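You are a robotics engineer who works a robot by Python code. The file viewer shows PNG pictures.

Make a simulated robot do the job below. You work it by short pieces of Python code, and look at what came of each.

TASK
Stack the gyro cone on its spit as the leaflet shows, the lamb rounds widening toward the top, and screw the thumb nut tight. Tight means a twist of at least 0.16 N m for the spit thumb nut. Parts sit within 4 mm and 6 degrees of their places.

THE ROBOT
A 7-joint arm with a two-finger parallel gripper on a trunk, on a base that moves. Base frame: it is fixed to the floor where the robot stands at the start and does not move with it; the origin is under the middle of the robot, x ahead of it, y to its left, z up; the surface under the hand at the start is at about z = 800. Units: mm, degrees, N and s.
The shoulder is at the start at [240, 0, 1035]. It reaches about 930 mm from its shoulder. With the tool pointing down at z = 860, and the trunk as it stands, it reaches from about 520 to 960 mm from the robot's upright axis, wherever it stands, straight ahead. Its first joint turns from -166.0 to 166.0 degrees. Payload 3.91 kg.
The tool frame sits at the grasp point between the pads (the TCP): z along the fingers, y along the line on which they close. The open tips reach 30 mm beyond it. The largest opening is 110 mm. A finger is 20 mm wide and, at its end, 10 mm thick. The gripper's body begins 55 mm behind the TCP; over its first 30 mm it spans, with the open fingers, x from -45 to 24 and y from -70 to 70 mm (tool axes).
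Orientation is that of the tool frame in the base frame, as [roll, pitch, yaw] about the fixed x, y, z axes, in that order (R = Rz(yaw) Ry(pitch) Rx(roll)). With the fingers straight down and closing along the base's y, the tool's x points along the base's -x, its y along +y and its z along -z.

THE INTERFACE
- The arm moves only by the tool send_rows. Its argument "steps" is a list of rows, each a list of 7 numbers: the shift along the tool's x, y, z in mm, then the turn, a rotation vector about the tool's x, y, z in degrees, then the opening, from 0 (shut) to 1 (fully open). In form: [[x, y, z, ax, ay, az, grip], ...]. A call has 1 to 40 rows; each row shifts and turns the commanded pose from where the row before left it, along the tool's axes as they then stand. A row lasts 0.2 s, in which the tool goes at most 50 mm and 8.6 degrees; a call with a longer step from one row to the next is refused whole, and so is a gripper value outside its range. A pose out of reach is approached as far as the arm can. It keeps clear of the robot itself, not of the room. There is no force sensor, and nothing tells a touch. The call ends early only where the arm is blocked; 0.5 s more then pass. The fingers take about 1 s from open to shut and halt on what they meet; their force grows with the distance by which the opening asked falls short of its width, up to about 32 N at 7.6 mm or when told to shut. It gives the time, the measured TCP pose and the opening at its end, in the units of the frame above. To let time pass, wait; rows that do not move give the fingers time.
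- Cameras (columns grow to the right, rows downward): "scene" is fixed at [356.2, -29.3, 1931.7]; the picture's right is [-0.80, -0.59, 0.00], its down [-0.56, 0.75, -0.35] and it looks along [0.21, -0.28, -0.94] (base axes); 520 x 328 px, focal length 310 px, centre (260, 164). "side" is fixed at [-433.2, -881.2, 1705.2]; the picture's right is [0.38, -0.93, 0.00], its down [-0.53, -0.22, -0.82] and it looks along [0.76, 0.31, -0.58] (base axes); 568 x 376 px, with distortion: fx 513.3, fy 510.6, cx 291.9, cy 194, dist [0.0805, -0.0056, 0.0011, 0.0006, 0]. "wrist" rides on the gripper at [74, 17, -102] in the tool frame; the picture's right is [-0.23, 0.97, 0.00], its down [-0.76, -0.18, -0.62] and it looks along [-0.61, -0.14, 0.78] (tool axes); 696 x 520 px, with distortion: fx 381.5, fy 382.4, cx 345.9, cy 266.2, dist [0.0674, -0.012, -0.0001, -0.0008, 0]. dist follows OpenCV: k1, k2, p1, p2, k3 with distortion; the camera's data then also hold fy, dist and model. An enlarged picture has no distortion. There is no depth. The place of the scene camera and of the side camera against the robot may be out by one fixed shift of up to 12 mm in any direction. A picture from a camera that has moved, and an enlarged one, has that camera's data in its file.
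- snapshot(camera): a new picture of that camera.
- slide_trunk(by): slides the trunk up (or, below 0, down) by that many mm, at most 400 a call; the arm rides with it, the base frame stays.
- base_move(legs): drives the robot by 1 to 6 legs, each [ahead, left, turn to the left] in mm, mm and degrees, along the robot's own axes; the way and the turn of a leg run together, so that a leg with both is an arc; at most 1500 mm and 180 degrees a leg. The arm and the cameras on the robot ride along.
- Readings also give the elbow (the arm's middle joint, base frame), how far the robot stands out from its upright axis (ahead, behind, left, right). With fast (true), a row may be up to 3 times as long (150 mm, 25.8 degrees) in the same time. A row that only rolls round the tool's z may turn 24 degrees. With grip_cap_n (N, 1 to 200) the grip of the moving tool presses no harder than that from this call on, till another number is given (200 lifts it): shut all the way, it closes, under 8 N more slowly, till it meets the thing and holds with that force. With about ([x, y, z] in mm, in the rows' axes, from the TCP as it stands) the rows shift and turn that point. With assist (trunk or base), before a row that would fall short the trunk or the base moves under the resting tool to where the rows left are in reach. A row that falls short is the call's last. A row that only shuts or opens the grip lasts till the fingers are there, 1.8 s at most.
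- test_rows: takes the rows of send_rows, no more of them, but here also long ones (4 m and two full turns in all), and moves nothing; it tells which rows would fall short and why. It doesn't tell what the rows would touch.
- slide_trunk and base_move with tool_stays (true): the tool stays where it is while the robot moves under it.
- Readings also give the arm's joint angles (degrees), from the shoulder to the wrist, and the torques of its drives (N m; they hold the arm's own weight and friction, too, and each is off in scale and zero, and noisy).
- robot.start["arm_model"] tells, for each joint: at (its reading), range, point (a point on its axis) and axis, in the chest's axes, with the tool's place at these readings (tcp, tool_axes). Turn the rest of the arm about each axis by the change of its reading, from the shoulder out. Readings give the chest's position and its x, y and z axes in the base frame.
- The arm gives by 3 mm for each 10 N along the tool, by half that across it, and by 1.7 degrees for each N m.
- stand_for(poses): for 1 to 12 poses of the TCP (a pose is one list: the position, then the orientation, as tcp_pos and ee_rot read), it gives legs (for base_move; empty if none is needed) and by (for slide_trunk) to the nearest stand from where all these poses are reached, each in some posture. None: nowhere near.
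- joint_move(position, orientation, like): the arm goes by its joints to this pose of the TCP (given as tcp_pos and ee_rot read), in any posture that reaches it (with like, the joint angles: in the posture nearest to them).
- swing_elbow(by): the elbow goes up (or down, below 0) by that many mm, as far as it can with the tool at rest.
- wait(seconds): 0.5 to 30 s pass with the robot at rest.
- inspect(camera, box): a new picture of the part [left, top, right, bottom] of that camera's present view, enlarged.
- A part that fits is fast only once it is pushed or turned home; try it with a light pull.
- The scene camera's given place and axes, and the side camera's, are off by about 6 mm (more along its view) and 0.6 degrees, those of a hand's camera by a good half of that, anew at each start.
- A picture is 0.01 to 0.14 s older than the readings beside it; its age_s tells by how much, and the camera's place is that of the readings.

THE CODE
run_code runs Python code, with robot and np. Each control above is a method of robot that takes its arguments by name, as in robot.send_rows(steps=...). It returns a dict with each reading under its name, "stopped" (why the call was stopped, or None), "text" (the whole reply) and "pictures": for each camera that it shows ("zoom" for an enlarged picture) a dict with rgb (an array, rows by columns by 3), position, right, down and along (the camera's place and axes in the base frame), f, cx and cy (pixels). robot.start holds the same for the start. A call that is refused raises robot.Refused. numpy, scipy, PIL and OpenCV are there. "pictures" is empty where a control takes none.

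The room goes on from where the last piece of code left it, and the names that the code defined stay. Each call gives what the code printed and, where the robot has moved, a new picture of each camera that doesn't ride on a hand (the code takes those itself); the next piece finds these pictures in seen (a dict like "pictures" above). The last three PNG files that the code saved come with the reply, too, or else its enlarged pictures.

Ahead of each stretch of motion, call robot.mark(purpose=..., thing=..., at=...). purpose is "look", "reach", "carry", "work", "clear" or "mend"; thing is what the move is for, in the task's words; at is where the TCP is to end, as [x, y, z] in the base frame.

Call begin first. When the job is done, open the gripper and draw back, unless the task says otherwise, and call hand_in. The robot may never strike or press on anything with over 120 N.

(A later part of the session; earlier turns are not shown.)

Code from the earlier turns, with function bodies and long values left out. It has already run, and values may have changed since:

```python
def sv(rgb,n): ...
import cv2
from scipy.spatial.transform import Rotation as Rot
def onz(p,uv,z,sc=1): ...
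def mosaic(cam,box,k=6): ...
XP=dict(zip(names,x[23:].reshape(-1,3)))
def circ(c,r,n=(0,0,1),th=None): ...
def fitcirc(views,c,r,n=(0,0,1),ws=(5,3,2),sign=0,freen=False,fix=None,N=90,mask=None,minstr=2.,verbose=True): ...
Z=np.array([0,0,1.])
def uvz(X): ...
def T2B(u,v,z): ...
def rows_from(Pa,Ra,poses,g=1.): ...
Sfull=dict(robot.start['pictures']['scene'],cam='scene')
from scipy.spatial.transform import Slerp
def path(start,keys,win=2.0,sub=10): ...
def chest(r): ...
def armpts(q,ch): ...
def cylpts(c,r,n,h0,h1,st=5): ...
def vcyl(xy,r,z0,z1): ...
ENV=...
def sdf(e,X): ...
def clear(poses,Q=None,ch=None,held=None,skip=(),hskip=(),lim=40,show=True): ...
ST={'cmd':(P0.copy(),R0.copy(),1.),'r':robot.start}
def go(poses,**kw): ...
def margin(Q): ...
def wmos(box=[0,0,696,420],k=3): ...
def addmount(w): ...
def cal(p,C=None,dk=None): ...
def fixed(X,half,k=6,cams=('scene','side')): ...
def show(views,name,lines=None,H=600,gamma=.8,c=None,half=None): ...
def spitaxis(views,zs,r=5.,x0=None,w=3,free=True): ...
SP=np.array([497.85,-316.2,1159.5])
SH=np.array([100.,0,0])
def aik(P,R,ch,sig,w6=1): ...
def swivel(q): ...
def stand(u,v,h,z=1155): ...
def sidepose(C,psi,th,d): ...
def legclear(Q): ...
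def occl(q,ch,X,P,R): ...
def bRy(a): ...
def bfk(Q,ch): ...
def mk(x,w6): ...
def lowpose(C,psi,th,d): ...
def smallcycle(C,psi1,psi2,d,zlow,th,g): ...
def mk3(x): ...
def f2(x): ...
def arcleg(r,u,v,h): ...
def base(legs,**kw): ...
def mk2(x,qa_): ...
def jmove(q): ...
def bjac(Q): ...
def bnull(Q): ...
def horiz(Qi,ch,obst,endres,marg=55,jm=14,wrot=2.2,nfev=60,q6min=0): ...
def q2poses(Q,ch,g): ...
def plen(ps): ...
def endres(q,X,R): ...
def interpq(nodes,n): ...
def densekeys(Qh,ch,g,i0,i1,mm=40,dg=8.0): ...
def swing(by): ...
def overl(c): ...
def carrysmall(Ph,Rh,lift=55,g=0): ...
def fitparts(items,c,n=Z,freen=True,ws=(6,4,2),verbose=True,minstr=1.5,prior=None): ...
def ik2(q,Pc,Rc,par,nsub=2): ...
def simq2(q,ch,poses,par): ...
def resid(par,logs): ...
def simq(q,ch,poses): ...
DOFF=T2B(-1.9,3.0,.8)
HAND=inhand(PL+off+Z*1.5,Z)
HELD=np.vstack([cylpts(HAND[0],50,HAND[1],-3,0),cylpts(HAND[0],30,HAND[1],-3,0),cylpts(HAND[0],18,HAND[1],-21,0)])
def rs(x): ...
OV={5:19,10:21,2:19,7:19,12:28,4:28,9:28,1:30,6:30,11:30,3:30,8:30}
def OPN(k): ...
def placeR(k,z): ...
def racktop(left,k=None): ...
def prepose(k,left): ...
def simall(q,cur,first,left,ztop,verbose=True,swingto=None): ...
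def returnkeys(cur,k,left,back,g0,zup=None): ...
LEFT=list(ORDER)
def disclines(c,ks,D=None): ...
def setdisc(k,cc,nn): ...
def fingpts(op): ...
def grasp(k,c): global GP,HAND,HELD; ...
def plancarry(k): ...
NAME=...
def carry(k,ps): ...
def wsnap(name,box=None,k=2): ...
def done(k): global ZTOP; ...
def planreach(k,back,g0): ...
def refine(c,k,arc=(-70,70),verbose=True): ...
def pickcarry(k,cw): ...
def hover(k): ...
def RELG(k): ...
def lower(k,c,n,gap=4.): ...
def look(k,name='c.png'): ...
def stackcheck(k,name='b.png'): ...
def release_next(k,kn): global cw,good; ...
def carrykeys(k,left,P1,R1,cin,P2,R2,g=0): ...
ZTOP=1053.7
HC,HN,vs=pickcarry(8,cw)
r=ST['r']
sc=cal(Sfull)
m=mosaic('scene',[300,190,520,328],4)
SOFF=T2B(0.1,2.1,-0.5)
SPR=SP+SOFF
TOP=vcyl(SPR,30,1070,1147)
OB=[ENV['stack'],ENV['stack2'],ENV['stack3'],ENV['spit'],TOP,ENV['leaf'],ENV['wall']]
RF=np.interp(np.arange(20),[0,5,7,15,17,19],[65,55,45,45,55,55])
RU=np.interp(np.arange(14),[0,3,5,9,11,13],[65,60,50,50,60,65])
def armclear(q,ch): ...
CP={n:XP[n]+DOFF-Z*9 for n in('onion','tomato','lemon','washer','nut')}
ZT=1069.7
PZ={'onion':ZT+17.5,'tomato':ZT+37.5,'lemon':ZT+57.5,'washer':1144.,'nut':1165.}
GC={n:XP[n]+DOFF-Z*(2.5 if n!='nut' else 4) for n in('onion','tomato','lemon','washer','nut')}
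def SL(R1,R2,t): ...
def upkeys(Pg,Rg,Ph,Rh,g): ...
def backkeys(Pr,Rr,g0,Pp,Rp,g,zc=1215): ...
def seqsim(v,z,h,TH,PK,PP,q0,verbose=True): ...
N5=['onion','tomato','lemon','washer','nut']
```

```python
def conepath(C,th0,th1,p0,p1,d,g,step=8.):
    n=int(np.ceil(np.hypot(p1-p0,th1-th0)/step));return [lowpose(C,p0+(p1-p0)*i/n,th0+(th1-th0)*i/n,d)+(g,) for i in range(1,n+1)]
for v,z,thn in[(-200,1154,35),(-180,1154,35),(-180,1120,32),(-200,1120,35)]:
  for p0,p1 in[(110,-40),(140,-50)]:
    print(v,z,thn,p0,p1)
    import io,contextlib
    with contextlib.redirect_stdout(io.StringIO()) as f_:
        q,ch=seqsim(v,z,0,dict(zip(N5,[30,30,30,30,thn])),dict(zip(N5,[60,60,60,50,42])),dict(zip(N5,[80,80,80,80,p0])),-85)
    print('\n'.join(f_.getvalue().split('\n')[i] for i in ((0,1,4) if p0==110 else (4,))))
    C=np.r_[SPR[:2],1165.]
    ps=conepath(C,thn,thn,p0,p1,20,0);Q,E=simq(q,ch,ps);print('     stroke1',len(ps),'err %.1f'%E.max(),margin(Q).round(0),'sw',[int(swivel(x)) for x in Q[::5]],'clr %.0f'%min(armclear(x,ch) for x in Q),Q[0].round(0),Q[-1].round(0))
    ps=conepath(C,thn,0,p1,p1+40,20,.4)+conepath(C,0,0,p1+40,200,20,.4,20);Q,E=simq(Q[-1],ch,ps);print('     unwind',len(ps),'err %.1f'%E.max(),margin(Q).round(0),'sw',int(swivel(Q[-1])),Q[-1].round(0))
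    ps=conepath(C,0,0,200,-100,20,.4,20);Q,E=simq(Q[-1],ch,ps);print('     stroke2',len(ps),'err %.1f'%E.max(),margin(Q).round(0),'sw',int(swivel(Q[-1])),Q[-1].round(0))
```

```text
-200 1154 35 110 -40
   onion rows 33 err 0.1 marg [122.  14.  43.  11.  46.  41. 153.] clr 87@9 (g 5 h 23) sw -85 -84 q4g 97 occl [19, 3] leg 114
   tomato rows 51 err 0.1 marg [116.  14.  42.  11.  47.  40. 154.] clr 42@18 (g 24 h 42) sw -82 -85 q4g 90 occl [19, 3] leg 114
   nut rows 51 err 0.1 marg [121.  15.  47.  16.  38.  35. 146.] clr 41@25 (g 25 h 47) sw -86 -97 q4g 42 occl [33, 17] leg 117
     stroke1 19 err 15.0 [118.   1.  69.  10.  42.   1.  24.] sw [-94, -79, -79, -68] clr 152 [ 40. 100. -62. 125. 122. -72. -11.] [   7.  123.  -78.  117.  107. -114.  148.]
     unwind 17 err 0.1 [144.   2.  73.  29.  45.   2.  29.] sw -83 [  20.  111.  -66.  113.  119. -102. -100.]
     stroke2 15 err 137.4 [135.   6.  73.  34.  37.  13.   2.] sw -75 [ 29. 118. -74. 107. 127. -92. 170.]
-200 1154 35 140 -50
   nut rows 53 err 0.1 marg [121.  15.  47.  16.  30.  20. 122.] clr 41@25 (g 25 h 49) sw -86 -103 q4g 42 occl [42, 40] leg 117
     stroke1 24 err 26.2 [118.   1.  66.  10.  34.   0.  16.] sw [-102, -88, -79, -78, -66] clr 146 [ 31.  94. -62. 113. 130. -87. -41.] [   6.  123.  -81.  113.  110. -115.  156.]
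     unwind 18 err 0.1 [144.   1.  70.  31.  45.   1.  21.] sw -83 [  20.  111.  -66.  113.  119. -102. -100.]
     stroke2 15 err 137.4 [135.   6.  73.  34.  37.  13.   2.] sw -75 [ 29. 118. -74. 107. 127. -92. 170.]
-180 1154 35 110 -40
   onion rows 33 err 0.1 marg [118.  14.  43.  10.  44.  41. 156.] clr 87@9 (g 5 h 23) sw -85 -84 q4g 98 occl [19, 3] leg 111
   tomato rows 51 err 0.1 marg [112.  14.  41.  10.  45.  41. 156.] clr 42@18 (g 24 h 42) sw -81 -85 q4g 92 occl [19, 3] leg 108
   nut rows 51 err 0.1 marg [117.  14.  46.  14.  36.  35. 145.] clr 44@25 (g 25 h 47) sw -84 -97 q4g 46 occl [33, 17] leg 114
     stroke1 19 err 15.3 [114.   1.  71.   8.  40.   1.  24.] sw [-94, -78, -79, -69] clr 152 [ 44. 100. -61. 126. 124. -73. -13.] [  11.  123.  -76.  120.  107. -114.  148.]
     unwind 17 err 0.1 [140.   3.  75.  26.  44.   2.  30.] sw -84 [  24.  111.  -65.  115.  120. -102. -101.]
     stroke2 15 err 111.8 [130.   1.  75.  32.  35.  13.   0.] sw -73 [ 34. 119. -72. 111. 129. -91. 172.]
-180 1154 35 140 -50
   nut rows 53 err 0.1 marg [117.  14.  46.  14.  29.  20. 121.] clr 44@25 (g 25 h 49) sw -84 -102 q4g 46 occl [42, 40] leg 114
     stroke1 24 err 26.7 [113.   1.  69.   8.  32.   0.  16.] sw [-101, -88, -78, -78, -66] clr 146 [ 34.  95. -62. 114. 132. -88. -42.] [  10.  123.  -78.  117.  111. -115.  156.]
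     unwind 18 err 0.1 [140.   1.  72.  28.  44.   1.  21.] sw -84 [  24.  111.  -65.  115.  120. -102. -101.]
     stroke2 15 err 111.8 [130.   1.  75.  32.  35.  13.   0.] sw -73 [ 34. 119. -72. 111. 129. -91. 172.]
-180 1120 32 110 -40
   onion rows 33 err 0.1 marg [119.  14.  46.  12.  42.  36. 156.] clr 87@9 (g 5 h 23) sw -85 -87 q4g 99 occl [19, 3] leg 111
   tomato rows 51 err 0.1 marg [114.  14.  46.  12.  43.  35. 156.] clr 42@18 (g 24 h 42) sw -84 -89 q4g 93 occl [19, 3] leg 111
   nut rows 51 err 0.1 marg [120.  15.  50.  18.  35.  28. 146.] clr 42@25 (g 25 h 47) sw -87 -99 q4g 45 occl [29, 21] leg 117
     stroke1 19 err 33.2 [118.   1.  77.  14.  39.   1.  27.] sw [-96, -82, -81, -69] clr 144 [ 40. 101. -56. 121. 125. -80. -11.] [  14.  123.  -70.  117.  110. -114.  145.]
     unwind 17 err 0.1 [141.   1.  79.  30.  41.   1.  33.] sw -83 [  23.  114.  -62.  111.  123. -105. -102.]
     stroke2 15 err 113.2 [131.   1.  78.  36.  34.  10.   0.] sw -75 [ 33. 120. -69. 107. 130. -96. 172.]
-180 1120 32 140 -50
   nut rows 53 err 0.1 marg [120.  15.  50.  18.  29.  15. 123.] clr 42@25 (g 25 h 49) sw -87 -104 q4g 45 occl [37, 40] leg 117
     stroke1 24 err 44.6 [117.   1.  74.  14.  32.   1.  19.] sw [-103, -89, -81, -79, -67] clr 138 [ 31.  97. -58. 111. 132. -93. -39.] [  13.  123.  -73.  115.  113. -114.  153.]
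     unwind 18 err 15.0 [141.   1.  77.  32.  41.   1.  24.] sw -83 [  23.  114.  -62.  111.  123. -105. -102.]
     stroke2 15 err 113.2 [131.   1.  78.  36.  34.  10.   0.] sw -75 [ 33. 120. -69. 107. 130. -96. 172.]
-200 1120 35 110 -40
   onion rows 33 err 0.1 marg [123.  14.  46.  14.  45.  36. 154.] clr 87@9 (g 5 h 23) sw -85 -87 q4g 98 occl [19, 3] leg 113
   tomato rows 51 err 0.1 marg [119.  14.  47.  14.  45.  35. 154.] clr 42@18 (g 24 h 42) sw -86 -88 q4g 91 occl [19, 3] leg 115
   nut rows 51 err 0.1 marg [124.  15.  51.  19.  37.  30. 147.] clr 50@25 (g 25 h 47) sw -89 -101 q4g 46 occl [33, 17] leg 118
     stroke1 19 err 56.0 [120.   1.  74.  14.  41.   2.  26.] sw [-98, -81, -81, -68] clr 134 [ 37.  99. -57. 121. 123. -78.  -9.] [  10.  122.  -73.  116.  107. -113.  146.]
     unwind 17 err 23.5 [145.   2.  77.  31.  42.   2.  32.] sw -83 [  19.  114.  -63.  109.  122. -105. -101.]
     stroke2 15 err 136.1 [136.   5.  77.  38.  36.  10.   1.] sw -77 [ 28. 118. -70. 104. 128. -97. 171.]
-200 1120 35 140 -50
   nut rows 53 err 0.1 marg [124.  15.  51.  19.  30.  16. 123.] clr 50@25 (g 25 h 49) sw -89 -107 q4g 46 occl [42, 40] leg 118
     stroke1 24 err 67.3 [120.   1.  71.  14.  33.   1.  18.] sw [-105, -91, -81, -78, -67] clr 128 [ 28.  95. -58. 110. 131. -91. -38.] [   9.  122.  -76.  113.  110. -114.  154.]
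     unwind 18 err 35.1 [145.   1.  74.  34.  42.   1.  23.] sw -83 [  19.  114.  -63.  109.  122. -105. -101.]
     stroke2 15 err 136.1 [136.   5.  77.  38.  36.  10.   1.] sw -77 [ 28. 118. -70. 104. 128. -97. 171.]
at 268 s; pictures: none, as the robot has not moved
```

```python
VN=-190.;DV=VN-uvz(np.r_[ST['r']['robot x, y, heading'][:2],0])[1];print(DV)
Pg,Rg=lowpose(GC['onion'],60,30,20);Ppre=Pg-Rg[:,2]*75;Pt=Ppre-T2B(0,DV,0)
g0=RELG(8);Pc_,Rc_,_=ST['cmd'];b=Pc_-Rc_[:,2]*(OV[8]+20);gO=.64
m1=b+T2B(15,-75,0);m2=m1*.5+Pt*.5;m2[2]=1000
keys=[(b,Rc_,g0,11,8),(m1,SL(Rc_,Rg,.2),g0+.05,40,7.6),(m2,SL(Rc_,Rg,.65),.45,44,7.6),(Pt,Rg,gO,40,7.6)]
ps=path((Pc_,Rc_,g0),keys,win=2.5);ch=chest(ST['r']);Q,E=simq(ST['r']['joint angles'],ch,ps);rows=rows_from(Pc_,Rc_,ps);a=np.array(rows)
print('rows',len(ps),'max %.1f %.1f'%(np.linalg.norm(a[:,:3],axis=1).max(),np.linalg.norm(a[:,3:6],axis=1).max()),'err %.1f'%E.max(),margin(Q).round(0),'sw',[int(swivel(x)) for x in Q[::3]],int(swivel(Q[-1])),Q[-1].round(0))
i0=next(i for i,p in enumerate(ps) if (Pc_-p[0])@Rc_[:,2]>OV[8]+10);print('rise',ps[i0-1][0][2]-Pc_[2]);clear(ps[i0:],Q[i0:],ch,lim=60);print(robot.test_rows(steps=rows)['text'])
# the base slide
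for s in np.linspace(0,DV,7):
    d=T2B(0,s,0);print(int(s),end='');clear([(Pt+d,Rg,gO)],[Q[-1]],(ch[0]+d,ch[1]),lim=90,skip=('table','mat','matg'))
q,ch2=seqsim(VN,1154,0,dict(zip(N5,[30,30,30,30,35])),dict(zip(N5,[60,60,60,50,42])),dict(zip(N5,[80,80,80,80,130])),swivel(Q[-1]))
PS0=ps
```

```text
358.55938828113847
rows 22 max 38.4 7.3 err 0.1 [124.  12.  36.   6.  76.   5. 120.] sw [-68, -67, -65, -66, -73, -77, -76, -77] -77 [  40.   95. -104.  106.   88.  -46.    6.]
rise 6.821210263296962e-13
  clear: fing-stack 17@0, fing-rack 33@16, fing-stack2 38@0
every row is in reach
0  clear: fing-rack 33@0
59  clear: fing-rack 31@0
119  clear: fing-rack 31@0
179  clear: fing-rack 49@0
239  clear: fing-lemon 65@0
298  clear: fing-lemon 49@0, fing-onion 75@0
358  clear: fing-lemon 49@0, fing-onion 55@0
   onion rows 33 err 0.1 marg [120.  14.  39.  10.  45.  41. 155.] clr 87@9 (g 5 h 23) sw -78 -84 q4g 97 occl [19, 3] leg 112
   tomato rows 51 err 0.1 marg [114.  14.  42.  10.  46.  41. 155.] clr 42@18 (g 24 h 42) sw -82 -85 q4g 91 occl [19, 3] leg 111
   lemon rows 48 err 0.1 marg [112.  16.  47.  12.  46.  37. 155.] clr 122@27 (g 23 h 41) sw -94 -86 q4g 103 occl [19, 3] leg 107
   washer rows 52 err 0.1 marg [118.  15.  49.  14.  46.  39. 156.] clr 102@25 (g 25 h 46) sw -87 -85 q4g 60 occl [19, 3] leg 114
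   nut rows 52 err 0.1 marg [119.  15.  46.  15.  32.  25. 129.] clr 43@25 (g 25 h 48) sw -85 -101 q4g 44 occl [39, 29] leg 116
at 268 s; pictures: scene, side
```

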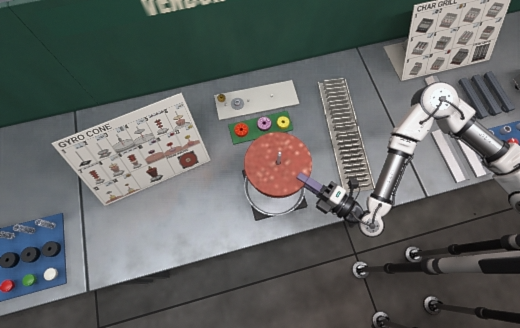

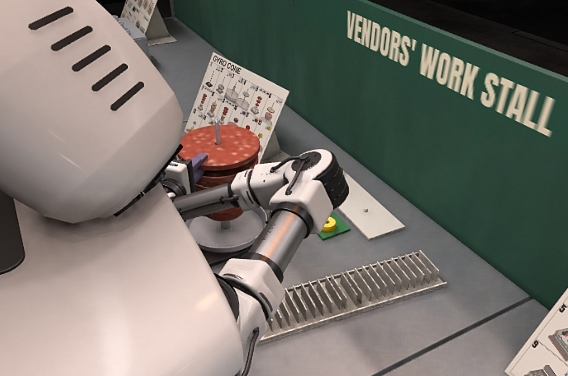

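```python
m1=b+T2B(42,-72,-5);m2=m1*.5+Pt*.5;m2[2]=995
keys=[(b,Rc_,g0,11,8),(m1,SL(Rc_,Rg,.2),g0+.05,40,7.6),(m2,SL(Rc_,Rg,.62),.45,44,7.6),(Pt,Rg,gO,40,7.6)]
ps=path((Pc_,Rc_,g0),keys,win=2.5);Q,E=simq(ST['r']['joint angles'],ch,ps);rows=rows_from(Pc_,Rc_,ps);a=np.array(rows)
print('rows',len(ps),'max %.1f %.1f'%(np.linalg.norm(a[:,:3],axis=1).max(),np.linalg.norm(a[:,3:6],axis=1).max()),'err %.1f'%E.max(),margin(Q).round(0),int(swivel(Q[-1])),Q[-1].round(0))
i0=next(i for i,p in enumerate(ps) if (Pc_-p[0])@Rc_[:,2]>OV[8]+10);print('rise',ps[i0-1][0][2]-Pc_[2]);bb=clear(ps[i0:],Q[i0:],ch,lim=60);t=robot.test_rows(steps=rows)['text'];print(t)
assert t=='every row is in reach' and min(v[0] for v in bb.values())>10
robot.mark(purpose='clear',thing=NAME[8],at=b.round(0).tolist());go([(Pc_,Rc_,g0)])
robot.mark(purpose='reach',thing='onion',at=Pg.round(0).tolist());r=go(ps);assert not r['stopped']
LEFT.remove(8);ZTOP+=16;stackcheck(8)
vs=fixed(XP['onion'],150);show(vs,'a.png',[circ(XP[n],R_,Z) for n,R_ in(('onion',26),('tomato',25),('lemon',23))],H=520,gamma=.8)
```

```text
rows 21 max 40.3 7.4 err 0.1 [124.  15.  36.   8.  77.   6. 124.] -79 [  40.   94. -103.  106.   87.  -47.    6.]
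rise 6.821210263296962e-13
  clear: fing-stack 6@0, fing-stack2 30@0, fing-rack 33@16
every row is in reach
Traceback (most recent call last):
  File "code130", line 6, in <module>
    assert t=='every row is in reach' and min(v[0] for v in bb.values())>10
           ^^^^^^^^^^^^^^^^^^^^^^^^^^^^^^^^^^^^^^^^^^^^^^^^^^^^^^^^^^^^^^^^
AssertionError
at 268 s; pictures: scene, side
```

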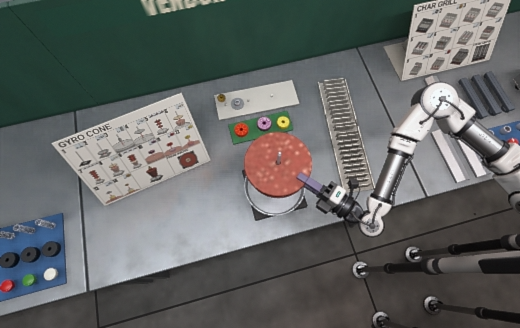

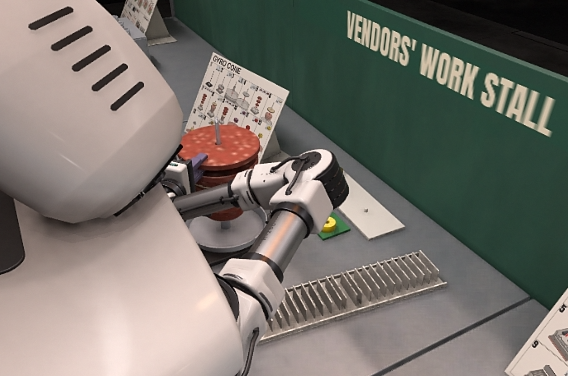

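```python
b=Pc_-Rc_[:,2]*(OV[8]+24);m1=b+T2B(32,-75,-5);m2=m1*.5+Pt*.5;m2[2]=995
keys=[(b,Rc_,g0,11,8),(m1,SL(Rc_,Rg,.2),g0+.05,40,7.6),(m2,SL(Rc_,Rg,.62),.45,44,7.6),(Pt,Rg,gO,40,7.6)]
ps=path((Pc_,Rc_,g0),keys,win=2.5);Q,E=simq(ST['r']['joint angles'],ch,ps);rows=rows_from(Pc_,Rc_,ps);a=np.array(rows)
print('rows',len(ps),'max %.1f %.1f'%(np.linalg.norm(a[:,:3],axis=1).max(),np.linalg.norm(a[:,3:6],axis=1).max()),'err %.1f'%E.max(),margin(Q).round(0),int(swivel(Q[-1])),Q[-1].round(0))
dist=[float(sdf(ENV['stack'],fingpts(p[2]*110)@p[1].T+p[0]).min().round(0)) for p in ps[:11]];print(dist,[round(float(p[0][2]-Pc_[2]),1) for p in ps[:8]])
i0=next(i for i,p in enumerate(ps) if (Pc_-p[0])@Rc_[:,2]>OV[8]+15);bb=clear(ps[i0:],Q[i0:],ch,lim=60);t=robot.test_rows(steps=rows)['text'];print(t)
assert t=='every row is in reach' and min(v[0] for v in bb.values())>10
robot.mark(purpose='clear',thing=NAME[8],at=b.round(0).tolist());go([(Pc_,Rc_,g0)])
robot.mark(purpose='reach',thing='onion',at=Pg.round(0).tolist());r=go(ps);assert not r['stopped']
LEFT.remove(8);ZTOP+=16;stackcheck(8)
vs=fixed(XP['onion'],150);show(vs,'a.png',[circ(XP[n],R_,Z) for n,R_ in(('onion',26),('tomato',25),('lemon',23))],H=520,gamma=.8)
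```

```text
rows 21 max 41.8 7.6 err 0.1 [124.  13.  36.   6.  75.   5. 121.] -75 [  40.   96. -105.  106.   89.  -44.    6.]
[-9.0, -9.0, -9.0, -4.0, 7.0, 18.0, 29.0, 45.0, 61.0, 79.0, 101.0] [0.0, 0.0, 0.0, 0.0, -0.0, -0.5, -1.7, -4.3]
  clear: fing-stack 18@0, fing-rack 33@15, fing-stack2 38@0
every row is in reach
t 268.4 stopped None uvz [ 510.99    3.45 1081.3 ] err [-0.37  0.66 -1.16] [-0.08 -0.06  0.  ] open 23.6 
  q [-27.8, 102.6, -109.6, 118.0, 7.5, -101.8, 23.5] elbow [ 596. -354. 1221.] chest [-188.6, -552.7, 1154.5] 
  tau [-0.24, 17.57, 8.84, -2.09, -1.79, -0.96, 0.02]
t 273.6 stopped None uvz [ 825.31 -367.37  908.4 ] err [-1.34  1.01  0.02] [-0.09 -0.15 -0.3 ] open 70.6 
  q [42.5, 75.9, -89.5, 106.1, 74.8, -64.4, 3.2] elbow [ 580. -759. 1068.] chest [-188.8, -552.8, 1154.9] 
  tau [-0.46, 15.43, 8.96, 1.62, -0.1, 0.54, -0.08]
c [ 496.42 -316.34 1061.82] -spit uv [ -1.03  -1.   -97.68] tilt uv deg [0.13 0.23] pts [19, 129, 40, 119, 27, 60] med 0.32
top 1069.8 expected 1069.7
at 274 s; pictures: scene, side, b.png, a.png
```

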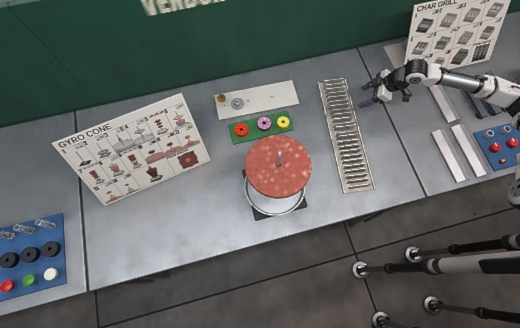

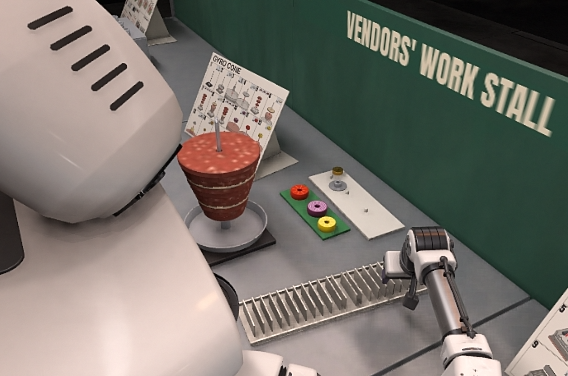

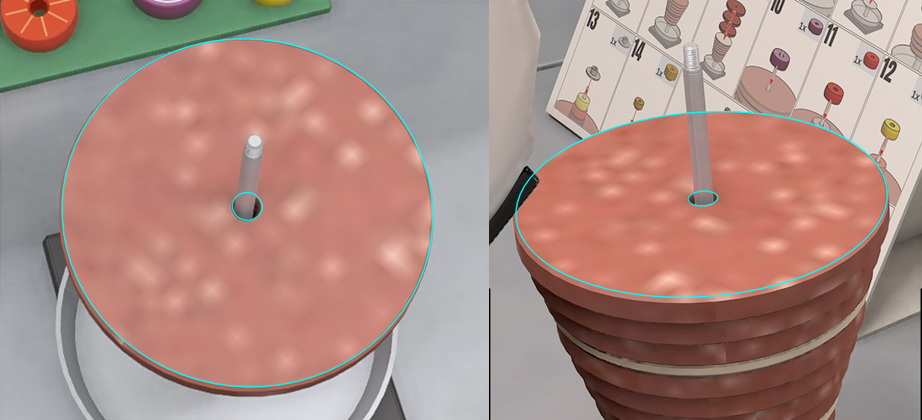

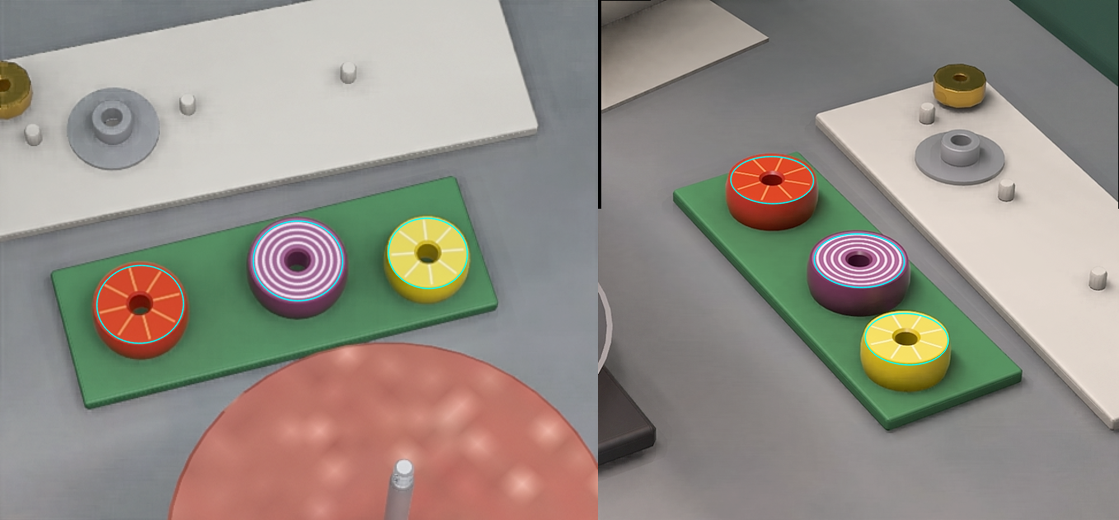

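```python
VN_=fixed(XP['nut']-Z*8,30);VW_=fixed(XP['washer']-Z*8,38)
ims=[]
for p in VN_+VW_:
    im=(255*(np.asarray(p['rgb'])/255.)**.7).astype(np.uint8);ims.append(cv2.resize(im,(380,380),interpolation=cv2.INTER_CUBIC))
sv(np.hstack(ims),'a.png')
m=mosaic('scene',[70,145,215,210],6);sv(cv2.resize(np.asarray(m['rgb']).astype(np.uint8),None,fx=1.6,fy=1.6,interpolation=cv2.INTER_CUBIC),'b.png')
VS_=fixed(SP-Z*25,50);x=spitaxis(VS_,[np.linspace(1090,1140,20),np.linspace(1085,1142,20)],free=False);print(uvz(np.r_[x[:2],SP[2]]-SP))
show(VS_,'c.png',[circ(SP,3.4,Z),circ(SP-Z*13,5,Z)],H=600,gamma=1.1)
```

```text
axis [ 497.85 -316.27    0.      0.      4.98] [20, 20, 20, 20] 0.06129764759310312
[ 0.04 -0.06  0.  ]
at 274 s; pictures: a.png, b.png, c.png
```

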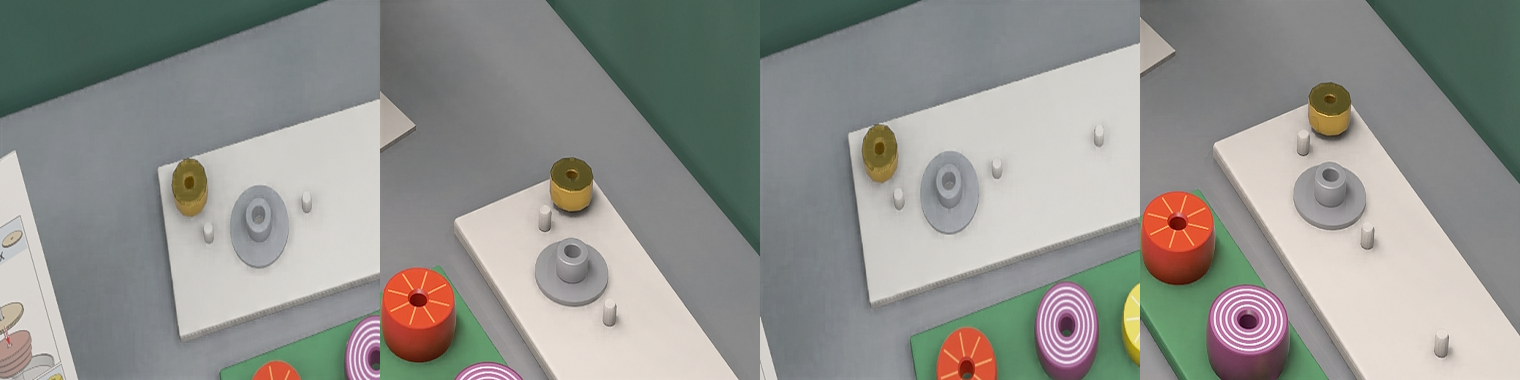

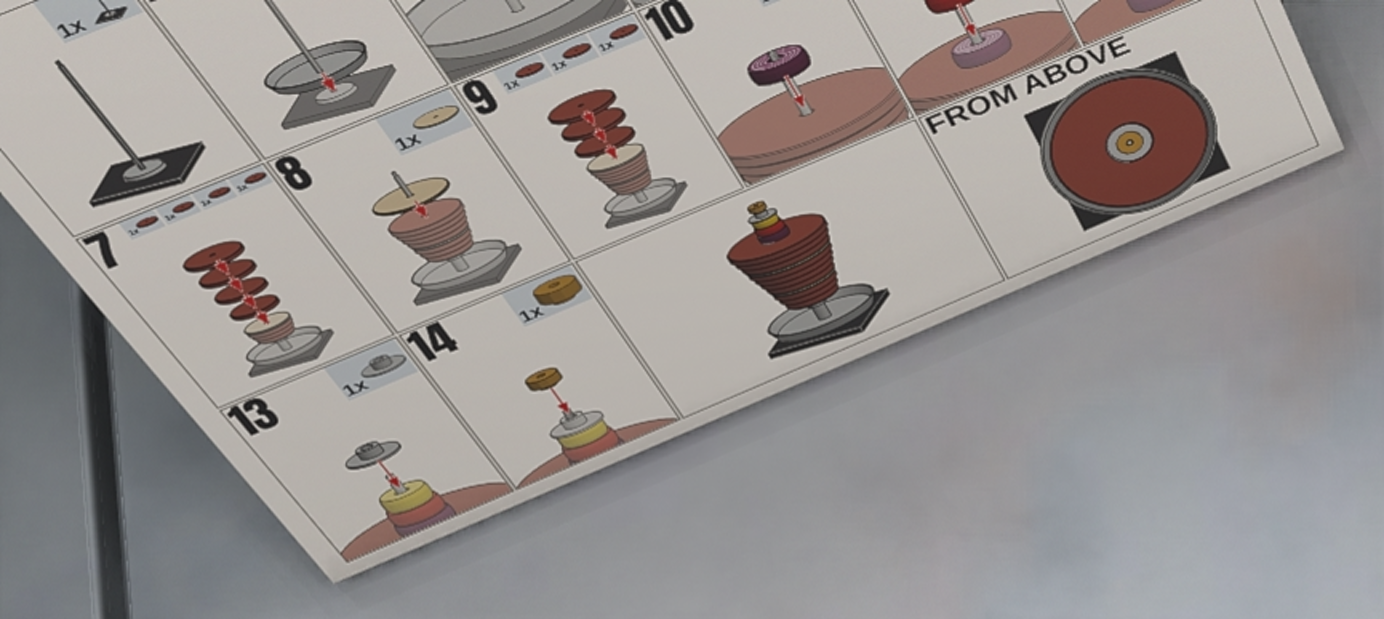

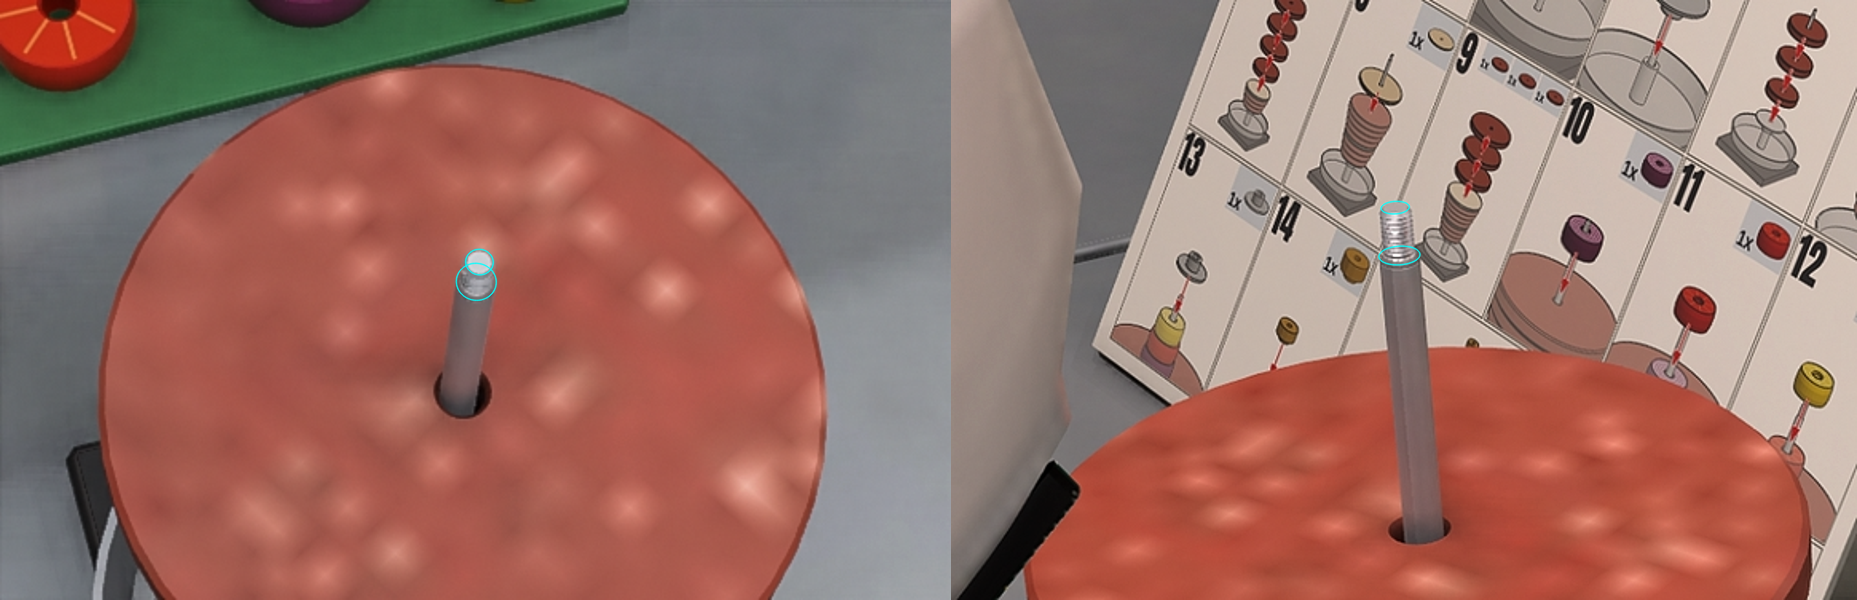

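```python
r=ST['r'];hd=r['robot x, y, heading'][2]+38.6;leg=arcleg(r,57,VN,hd);leg[2]=0.;print(leg,hd)
robot.mark(purpose='reach',thing='onion',at=Pg.round(0).tolist())
r=base([leg]);print(r['stopped'],uvz(ST['cmd'][0]-Ppre))
w=wmos([100,0,640,420],3);addmount(w);cw=cal(w);print(uvz(ST['cmd'][0]-cw['T'][0]))
show([cw],'a.png',[circ(XP[n],R_,Z) for n,R_ in(('onion',26),('tomato',25),('lemon',23))]+[circ(XP[n],7.8,Z) for n in('onion','tomato','lemon')],H=900,gamma=.8)
```

```text
[-2.9001041168079915, 358.5514494467286, 0.0] -0.19999999999999574
t 277.1 stopped None uvz [824.48  -8.09 908.1 ] err [0. 0. 0.] [0. 0. 0.] open 70.6 
  q [42.5, 75.9, -89.5, 106.1, 74.8, -64.4, 3.2] elbow [ 578. -399. 1065.] chest [36.7, -270.6, 1152.7] 
  tau [0.17, 15.37, 9.55, 1.78, 0.07, 0.45, -0.02]
  axis [  58.26 -184.06    0.  ] heading -0.29999999999999716 [818.0, 340.0, 340.0, 340.0]
None [-2.17  1.73 -0.28]
[-0.14  0.19 -0.21]
at 277 s; pictures: scene, side, a.png
```

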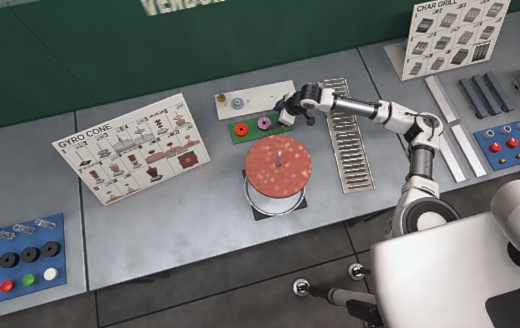

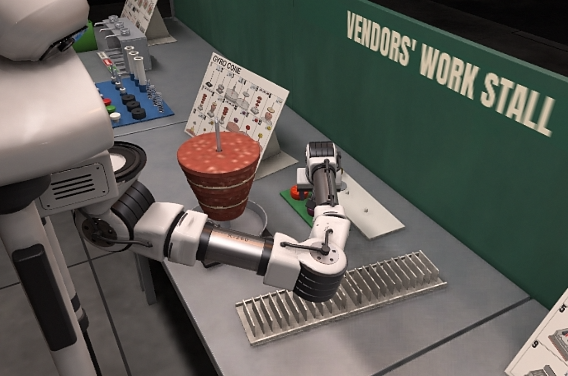

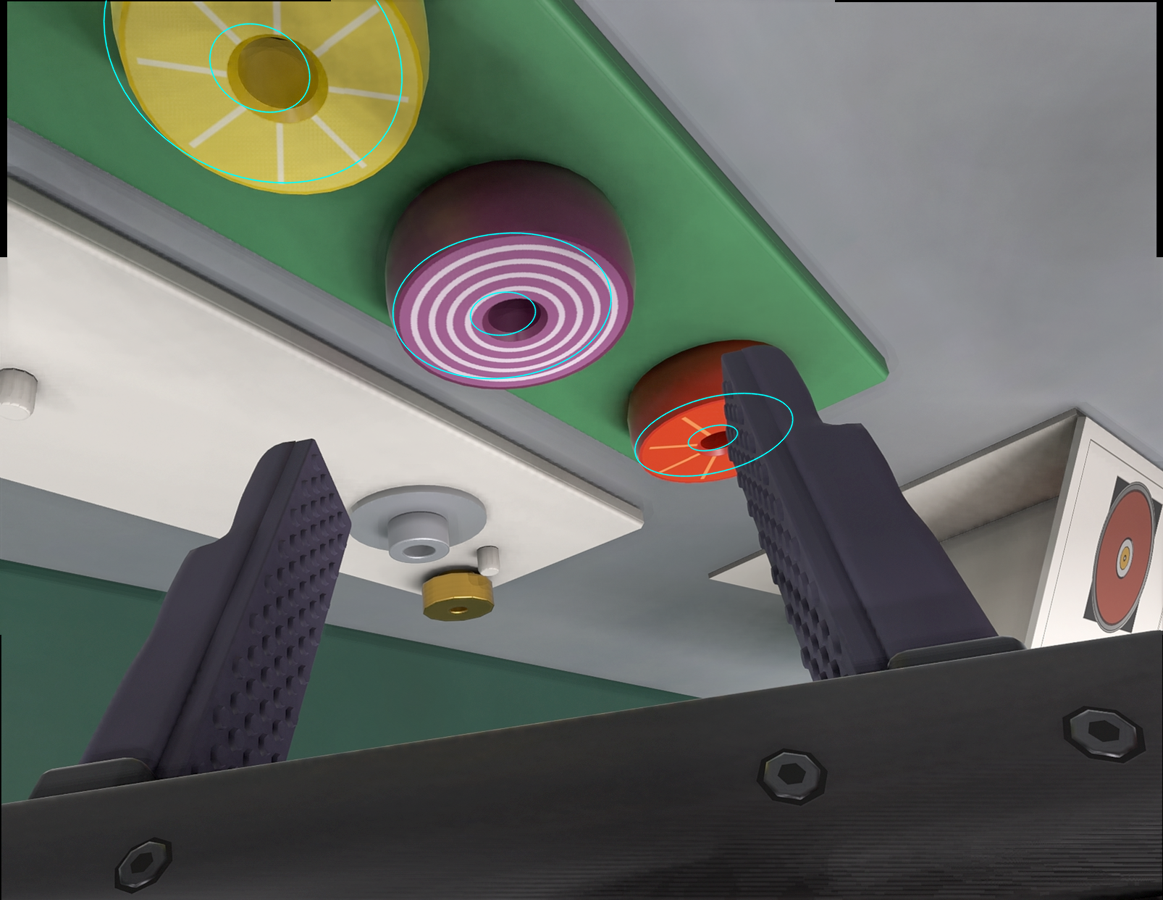

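```python
VV=vs;VG={}
for n,R_ in(('onion',26.5),('tomato',25.5),('lemon',23.5)):
    print(n);c,rh,_,_=fitcirc(VV,XP[n],7.6,ws=(3,2,1.5),minstr=1.5);c2,rt,_,_=fitcirc(VV,c,R_,ws=(2,1.5,1.2),minstr=1.5,fix={'z':c[2]});VG[n]=(c,rh,rt)
print('wrist')
for n in('onion','lemon'):
    c,rh,rt=VG[n]
    a_,r_,_,_=fitcirc([cw],c+DOFF,rh,ws=(8,4,2),fix={'z':c[2]+DOFF[2]},minstr=1.5);b_,r2,_,_=fitcirc([cw],a_,rt,ws=(5,3,2),fix={'z':c[2]+DOFF[2]},minstr=1.5);print(n,uvz(a_-c),uvz(b_-c))
c=VG['onion'][0]+DOFF
show([cw],'a.png',[circ(c,26.5,Z),circ(c,7.8,Z),circ(c-Z*20,26.5,Z),circ(c-Z*10,29,Z)],H=700,gamma=.55,c=c-Z*8,half=42)
show([cw],'b.png',None,H=600,gamma=.7,c=XP['nut']+DOFF-Z*5-T2B(20,30,0),half=60)
show(VV,'c.png',[circ(VG[n][0],VG[n][2],Z) for n in VG]+[circ(VG[n][0],VG[n][1],Z) for n in VG],H=600,gamma=.7,c=VG['onion'][0]-Z*8,half=45)
```

```text
onion
c [ 683.91 -509.52  828.58] r 7.80 n  pts [90, 88] med 0.08
c [ 683.83 -509.63  828.58] r 27.37 n  pts [81, 90] med 0.10
tomato
c [ 740.8  -432.82  827.02] r 6.49 n  pts [78, 88] med 0.23
c [ 742.41 -432.78  827.02] r 25.74 n  pts [34, 35] med 0.12
lemon
c [ 625.6  -558.38  827.07] r 6.36 n  pts [77, 87] med 0.20
c [ 626.13 -559.3   827.07] r 23.50 n  pts [86, 12] med 0.09
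wrist
c [ 684.04 -506.71  829.38] r 7.92 n  pts [90] med 0.08
c [ 684.05 -506.82  829.38] r 27.31 n  pts [90] med 0.05
onion [-1.65  2.28  0.8 ] [-1.58  2.2   0.8 ]
c [ 625.63 -555.71  827.87] r 6.40 n  pts [89] med 0.07
c [ 626.81 -555.84  827.87] r 23.84 n  pts [60] med 0.19
lemon [-1.64  2.11  0.8 ] [-0.64  2.74  0.8 ]
at 277 s; pictures: a.png, b.png, c.png
```

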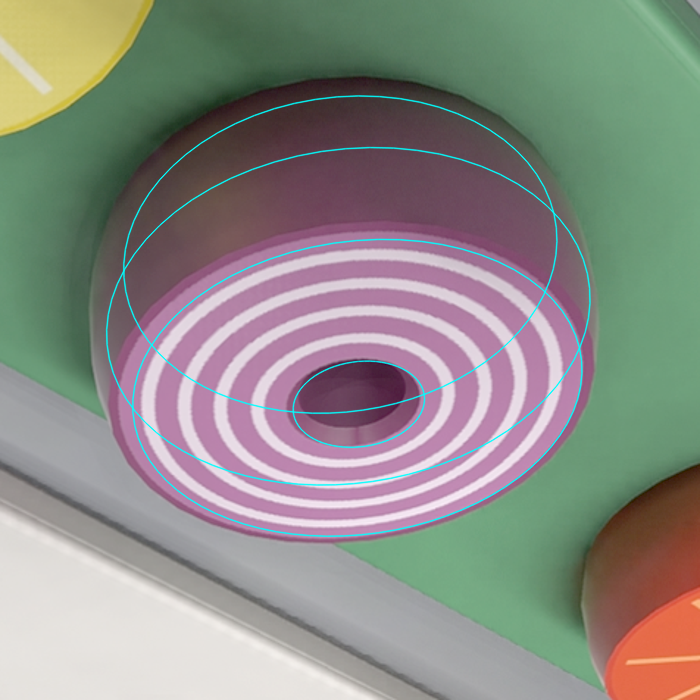

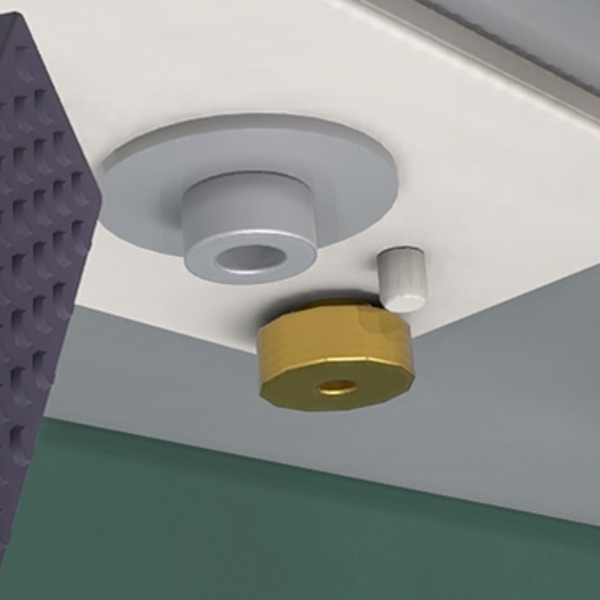

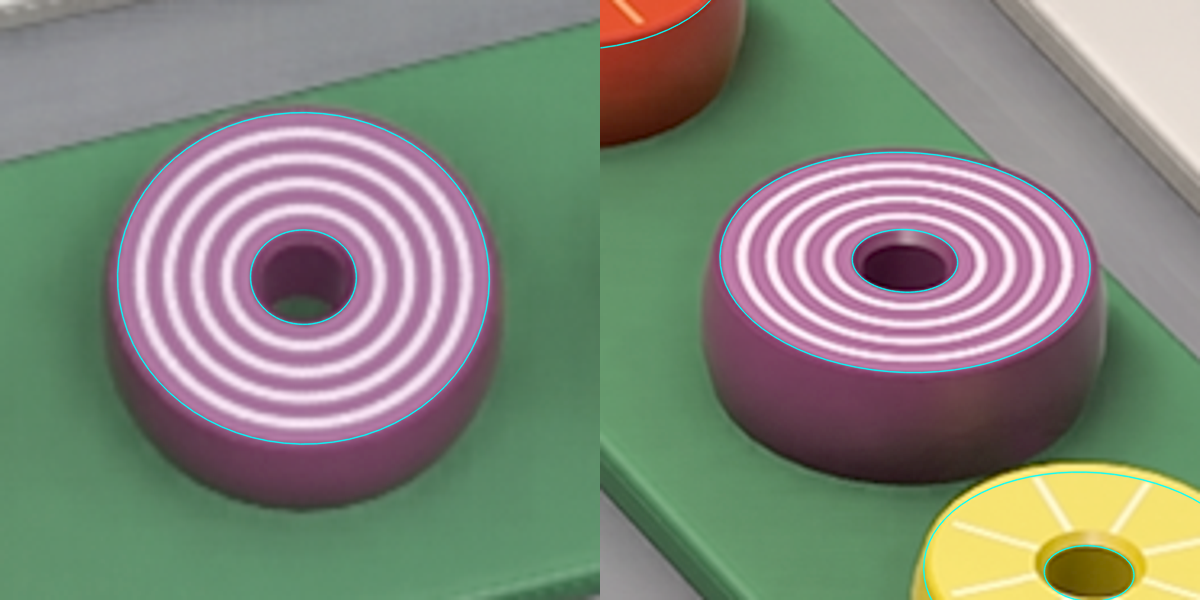

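```python
DOFF=T2B(-1.6,2.2,.8)
VR={'onion':30,'tomato':28.3,'lemon':26.3}
for n in VR:
    XP[n]=VG[n][0].copy();XP[n][2]=828.5;ENV[n]=vcyl(XP[n]+DOFF,VR[n],809,829.5)
GE=np.array([4,0,25.])
def gpose(E,psi,th,ge=GE):
    R=lowpose(E,psi,th,0)[1];return E-R@ge,R
def vgrasp(n,E,psi,th,g,cap,ge=GE,Rv=None,h=(-10,10)):
    global HAND,HELD
    P1,R1=gpose(E,psi,th,ge);off=(ST['cmd'][0]-cw['T'][0])*.8;P1c=P1+off;L=(P1c-ST['cmd'][0])@R1[:,2]
    ps=path(ST['cmd'],[(P1c-R1[:,2]*(L-14),R1,g,14,4),(P1c-R1[:,2]*12,R1,g,20,4),(P1c,R1,g,7,4)],win=1.5)
    Q,E_=simq(ST['r']['joint angles'],chest(ST['r']),ps);b=clear([(p[0]-off,p[1],p[2]) for p in ps],Q,chest(ST['r']),lim=30);assert E_.max()<1
    assert min([v[0] for k,v in b.items() if k[1] not in('mat','matg','washerf')]+[9])>2
    r=go(ps+[(P1c,R1,g),(P1c,R1,0.)],grip_cap_n=cap)
    HAND=(np.array(ge),R1.T@Z);HELD=cylpts(HAND[0],Rv or VR[n],HAND[1],*h);ENV.pop(n);return r
def vplan(Eh,psi,th,gg):
    Ph,Rh=gpose(Eh,psi,th,HAND[0]);Pg,Rg,_=ST['cmd'];ps=path(ST['cmd'],upkeys(Pg,Rg,Ph,Rh,0.),win=2.5)
    ch=chest(ST['r']);Q,E=simq(ST['r']['joint angles'],ch,ps);rows=rows_from(Pg,Rg,ps);a=np.array(rows)
    print('carry rows',len(ps),'max %.1f %.1f'%(np.linalg.norm(a[:,:3],axis=1).max(),np.linalg.norm(a[:,3:6],axis=1).max()),'err %.1f'%E.max(),margin(Q).round(0),'sw',int(swivel(Q[-1])),'occl',occl(Q[-1],ch,Eh-SOFF,Ph,Rh))
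    b=clear([(p[0],p[1],gg) for p in ps],Q,ch,held=HELD,lim=45,skip=('mat','matg','table'));t=robot.test_rows(steps=rows)['text'];print(t)
    return ps,t=='every row is in reach'
E0=np.array([684.05,-506.8,829.4-10])
r=vgrasp('onion',E0,60,30,.64,15);wsnap('a.png',[170,0,560,330])
ps,ok=vplan(SPR+Z*19,80,30,.54)
```

```text
clear: fing-matg 2@6, fing-onion 5@4, fing-table 12@6, fing-mat 26@6, fing-lemon 30@5
t 280.0 stopped None uvz [845.79  24.53 842.  ] err [-0.36  1.51 -0.88] [ 0.09 -0.05  0.4 ] open 58.7 
  q [36.5, 71.3, -93.2, 97.1, 70.5, -59.3, 0.8] elbow [ 591. -365. 1035.] chest [37.2, -270.1, 1152.2] 
  tau [0.03, 16.44, 9.21, 2.21, -0.02, 0.46, -0.02]
carry rows 18 max 43.3 2.0 err 0.1 [127.  24.  54.  19.  52.  30. 153.] sw -97 occl [17, 1]
  clear: held-lemon 20@0, held-spit 22@14, fing-spit 25@14, fing-lemon 31@0, held-tomato 37@0, fing-tomato 39@0
every row is in reach
at 280 s; pictures: scene, side, a.png
```

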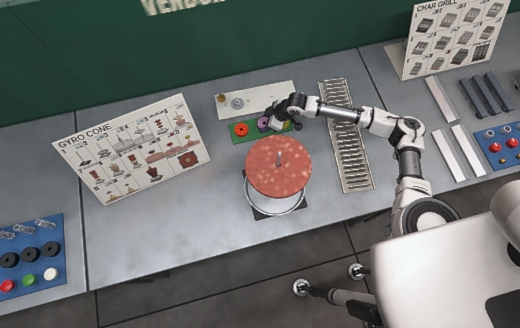

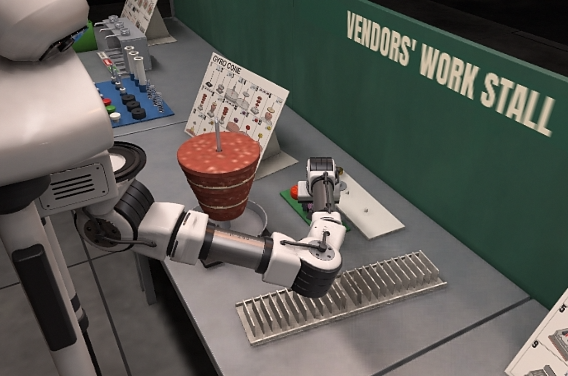

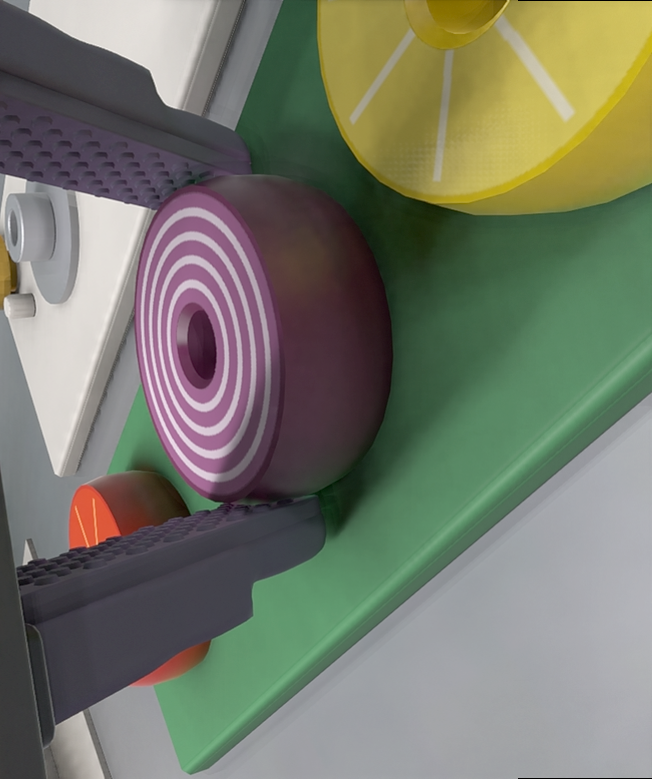

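```python
def vcarry(n,ps,zfin):
    robot.mark(purpose='carry',thing=n,at=(ps[-1][0]*[1,1,0]+Z*zfin).round(0).tolist());r=go(ps);assert not r['stopped'];return r
def vhover(n,rt):
    global cw
    P,R,_=ST['cmd'];X=P+R@HAND[0]-SOFF+Z*10
    vs=fixed(X,45);w=wmos([170,0,560,330],3);addmount(w);cw=cal(w)
    h,rh,_,_=fitcirc(vs[:1],X,7.8,ws=(9,5,3,2),fix={'r':7.8,'z':X[2]},minstr=2,verbose=False)
    c,nn=fitparts([(vs[0],'circ',7.8,0,'all'),(vs[0],'circ',rt,0,'all'),(vs[1],'circ',7.8,0,'all'),(vs[1],'circ',rt,0,'all')],h,ws=(4,3,2,1.5),minstr=1.2)
    Pt,Rt=cw['T'];cc,n2=fitparts([(cw,'circ',7.8,0,'all'),(cw,'circ',rt,0,'all')],Pt+Rt@HAND[0]+Z*10,ws=(6,4,2,1.5),minstr=1.2,verbose=False)
    print('wrist: top',uvz(cc-SP),'tilt',np.degrees(uvz(n2)[:2]),'in hand',Rt.T@(cc-n2*10-Pt),'reading-camera',uvz(cc-c))
    show(vs,'a.png',[circ(c,7.8,nn),circ(c,rt,nn)],H=450,gamma=.8,c=c-Z*8,half=55)
    so=cc-c;show([cw],'b.png',[circ(cc,7.8,n2),circ(cc,rt,n2),circ(SP+so,3.4,Z),circ(SP+so-Z*13,5,Z),circ(SP+so-Z*40,5,Z)],H=600,gamma=.7,c=cc-Z*22,half=50)
    return c,nn,vs,so
r=vcarry('onion',ps,1103);HC,HN,vs,so=vhover('onion',27.37)
```

```text
t 283.9 stopped None uvz [ 584.73   58.86 1202.1 ] err [-0.15  2.18  0.45] [0.13 0.15 0.1 ] open 58.6 
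  q [35.7, 99.2, -54.1, 127.8, 111.1, -82.7, 19.3] elbow [ 596. -371. 1235.] chest [37.6, -269.2, 1155.0] 
  tau [0.29, 12.33, 7.34, -3.81, -0.25, 0.48, -0.11]
c [ 499.34 -319.02 1189.89] -spit uv [ 2.92 -1.28 30.39] tilt uv deg [1.29 1.81] pts [30, 69, 16, 80] med 0.43
wrist: top [ 0.01  5.11 28.88] tilt [ 0.35 -0.15] in hand [ 3.81 -0.2  25.02] reading-camera [-2.91  6.39 -1.51]
at 284 s; pictures: scene, side, a.png, b.png
```

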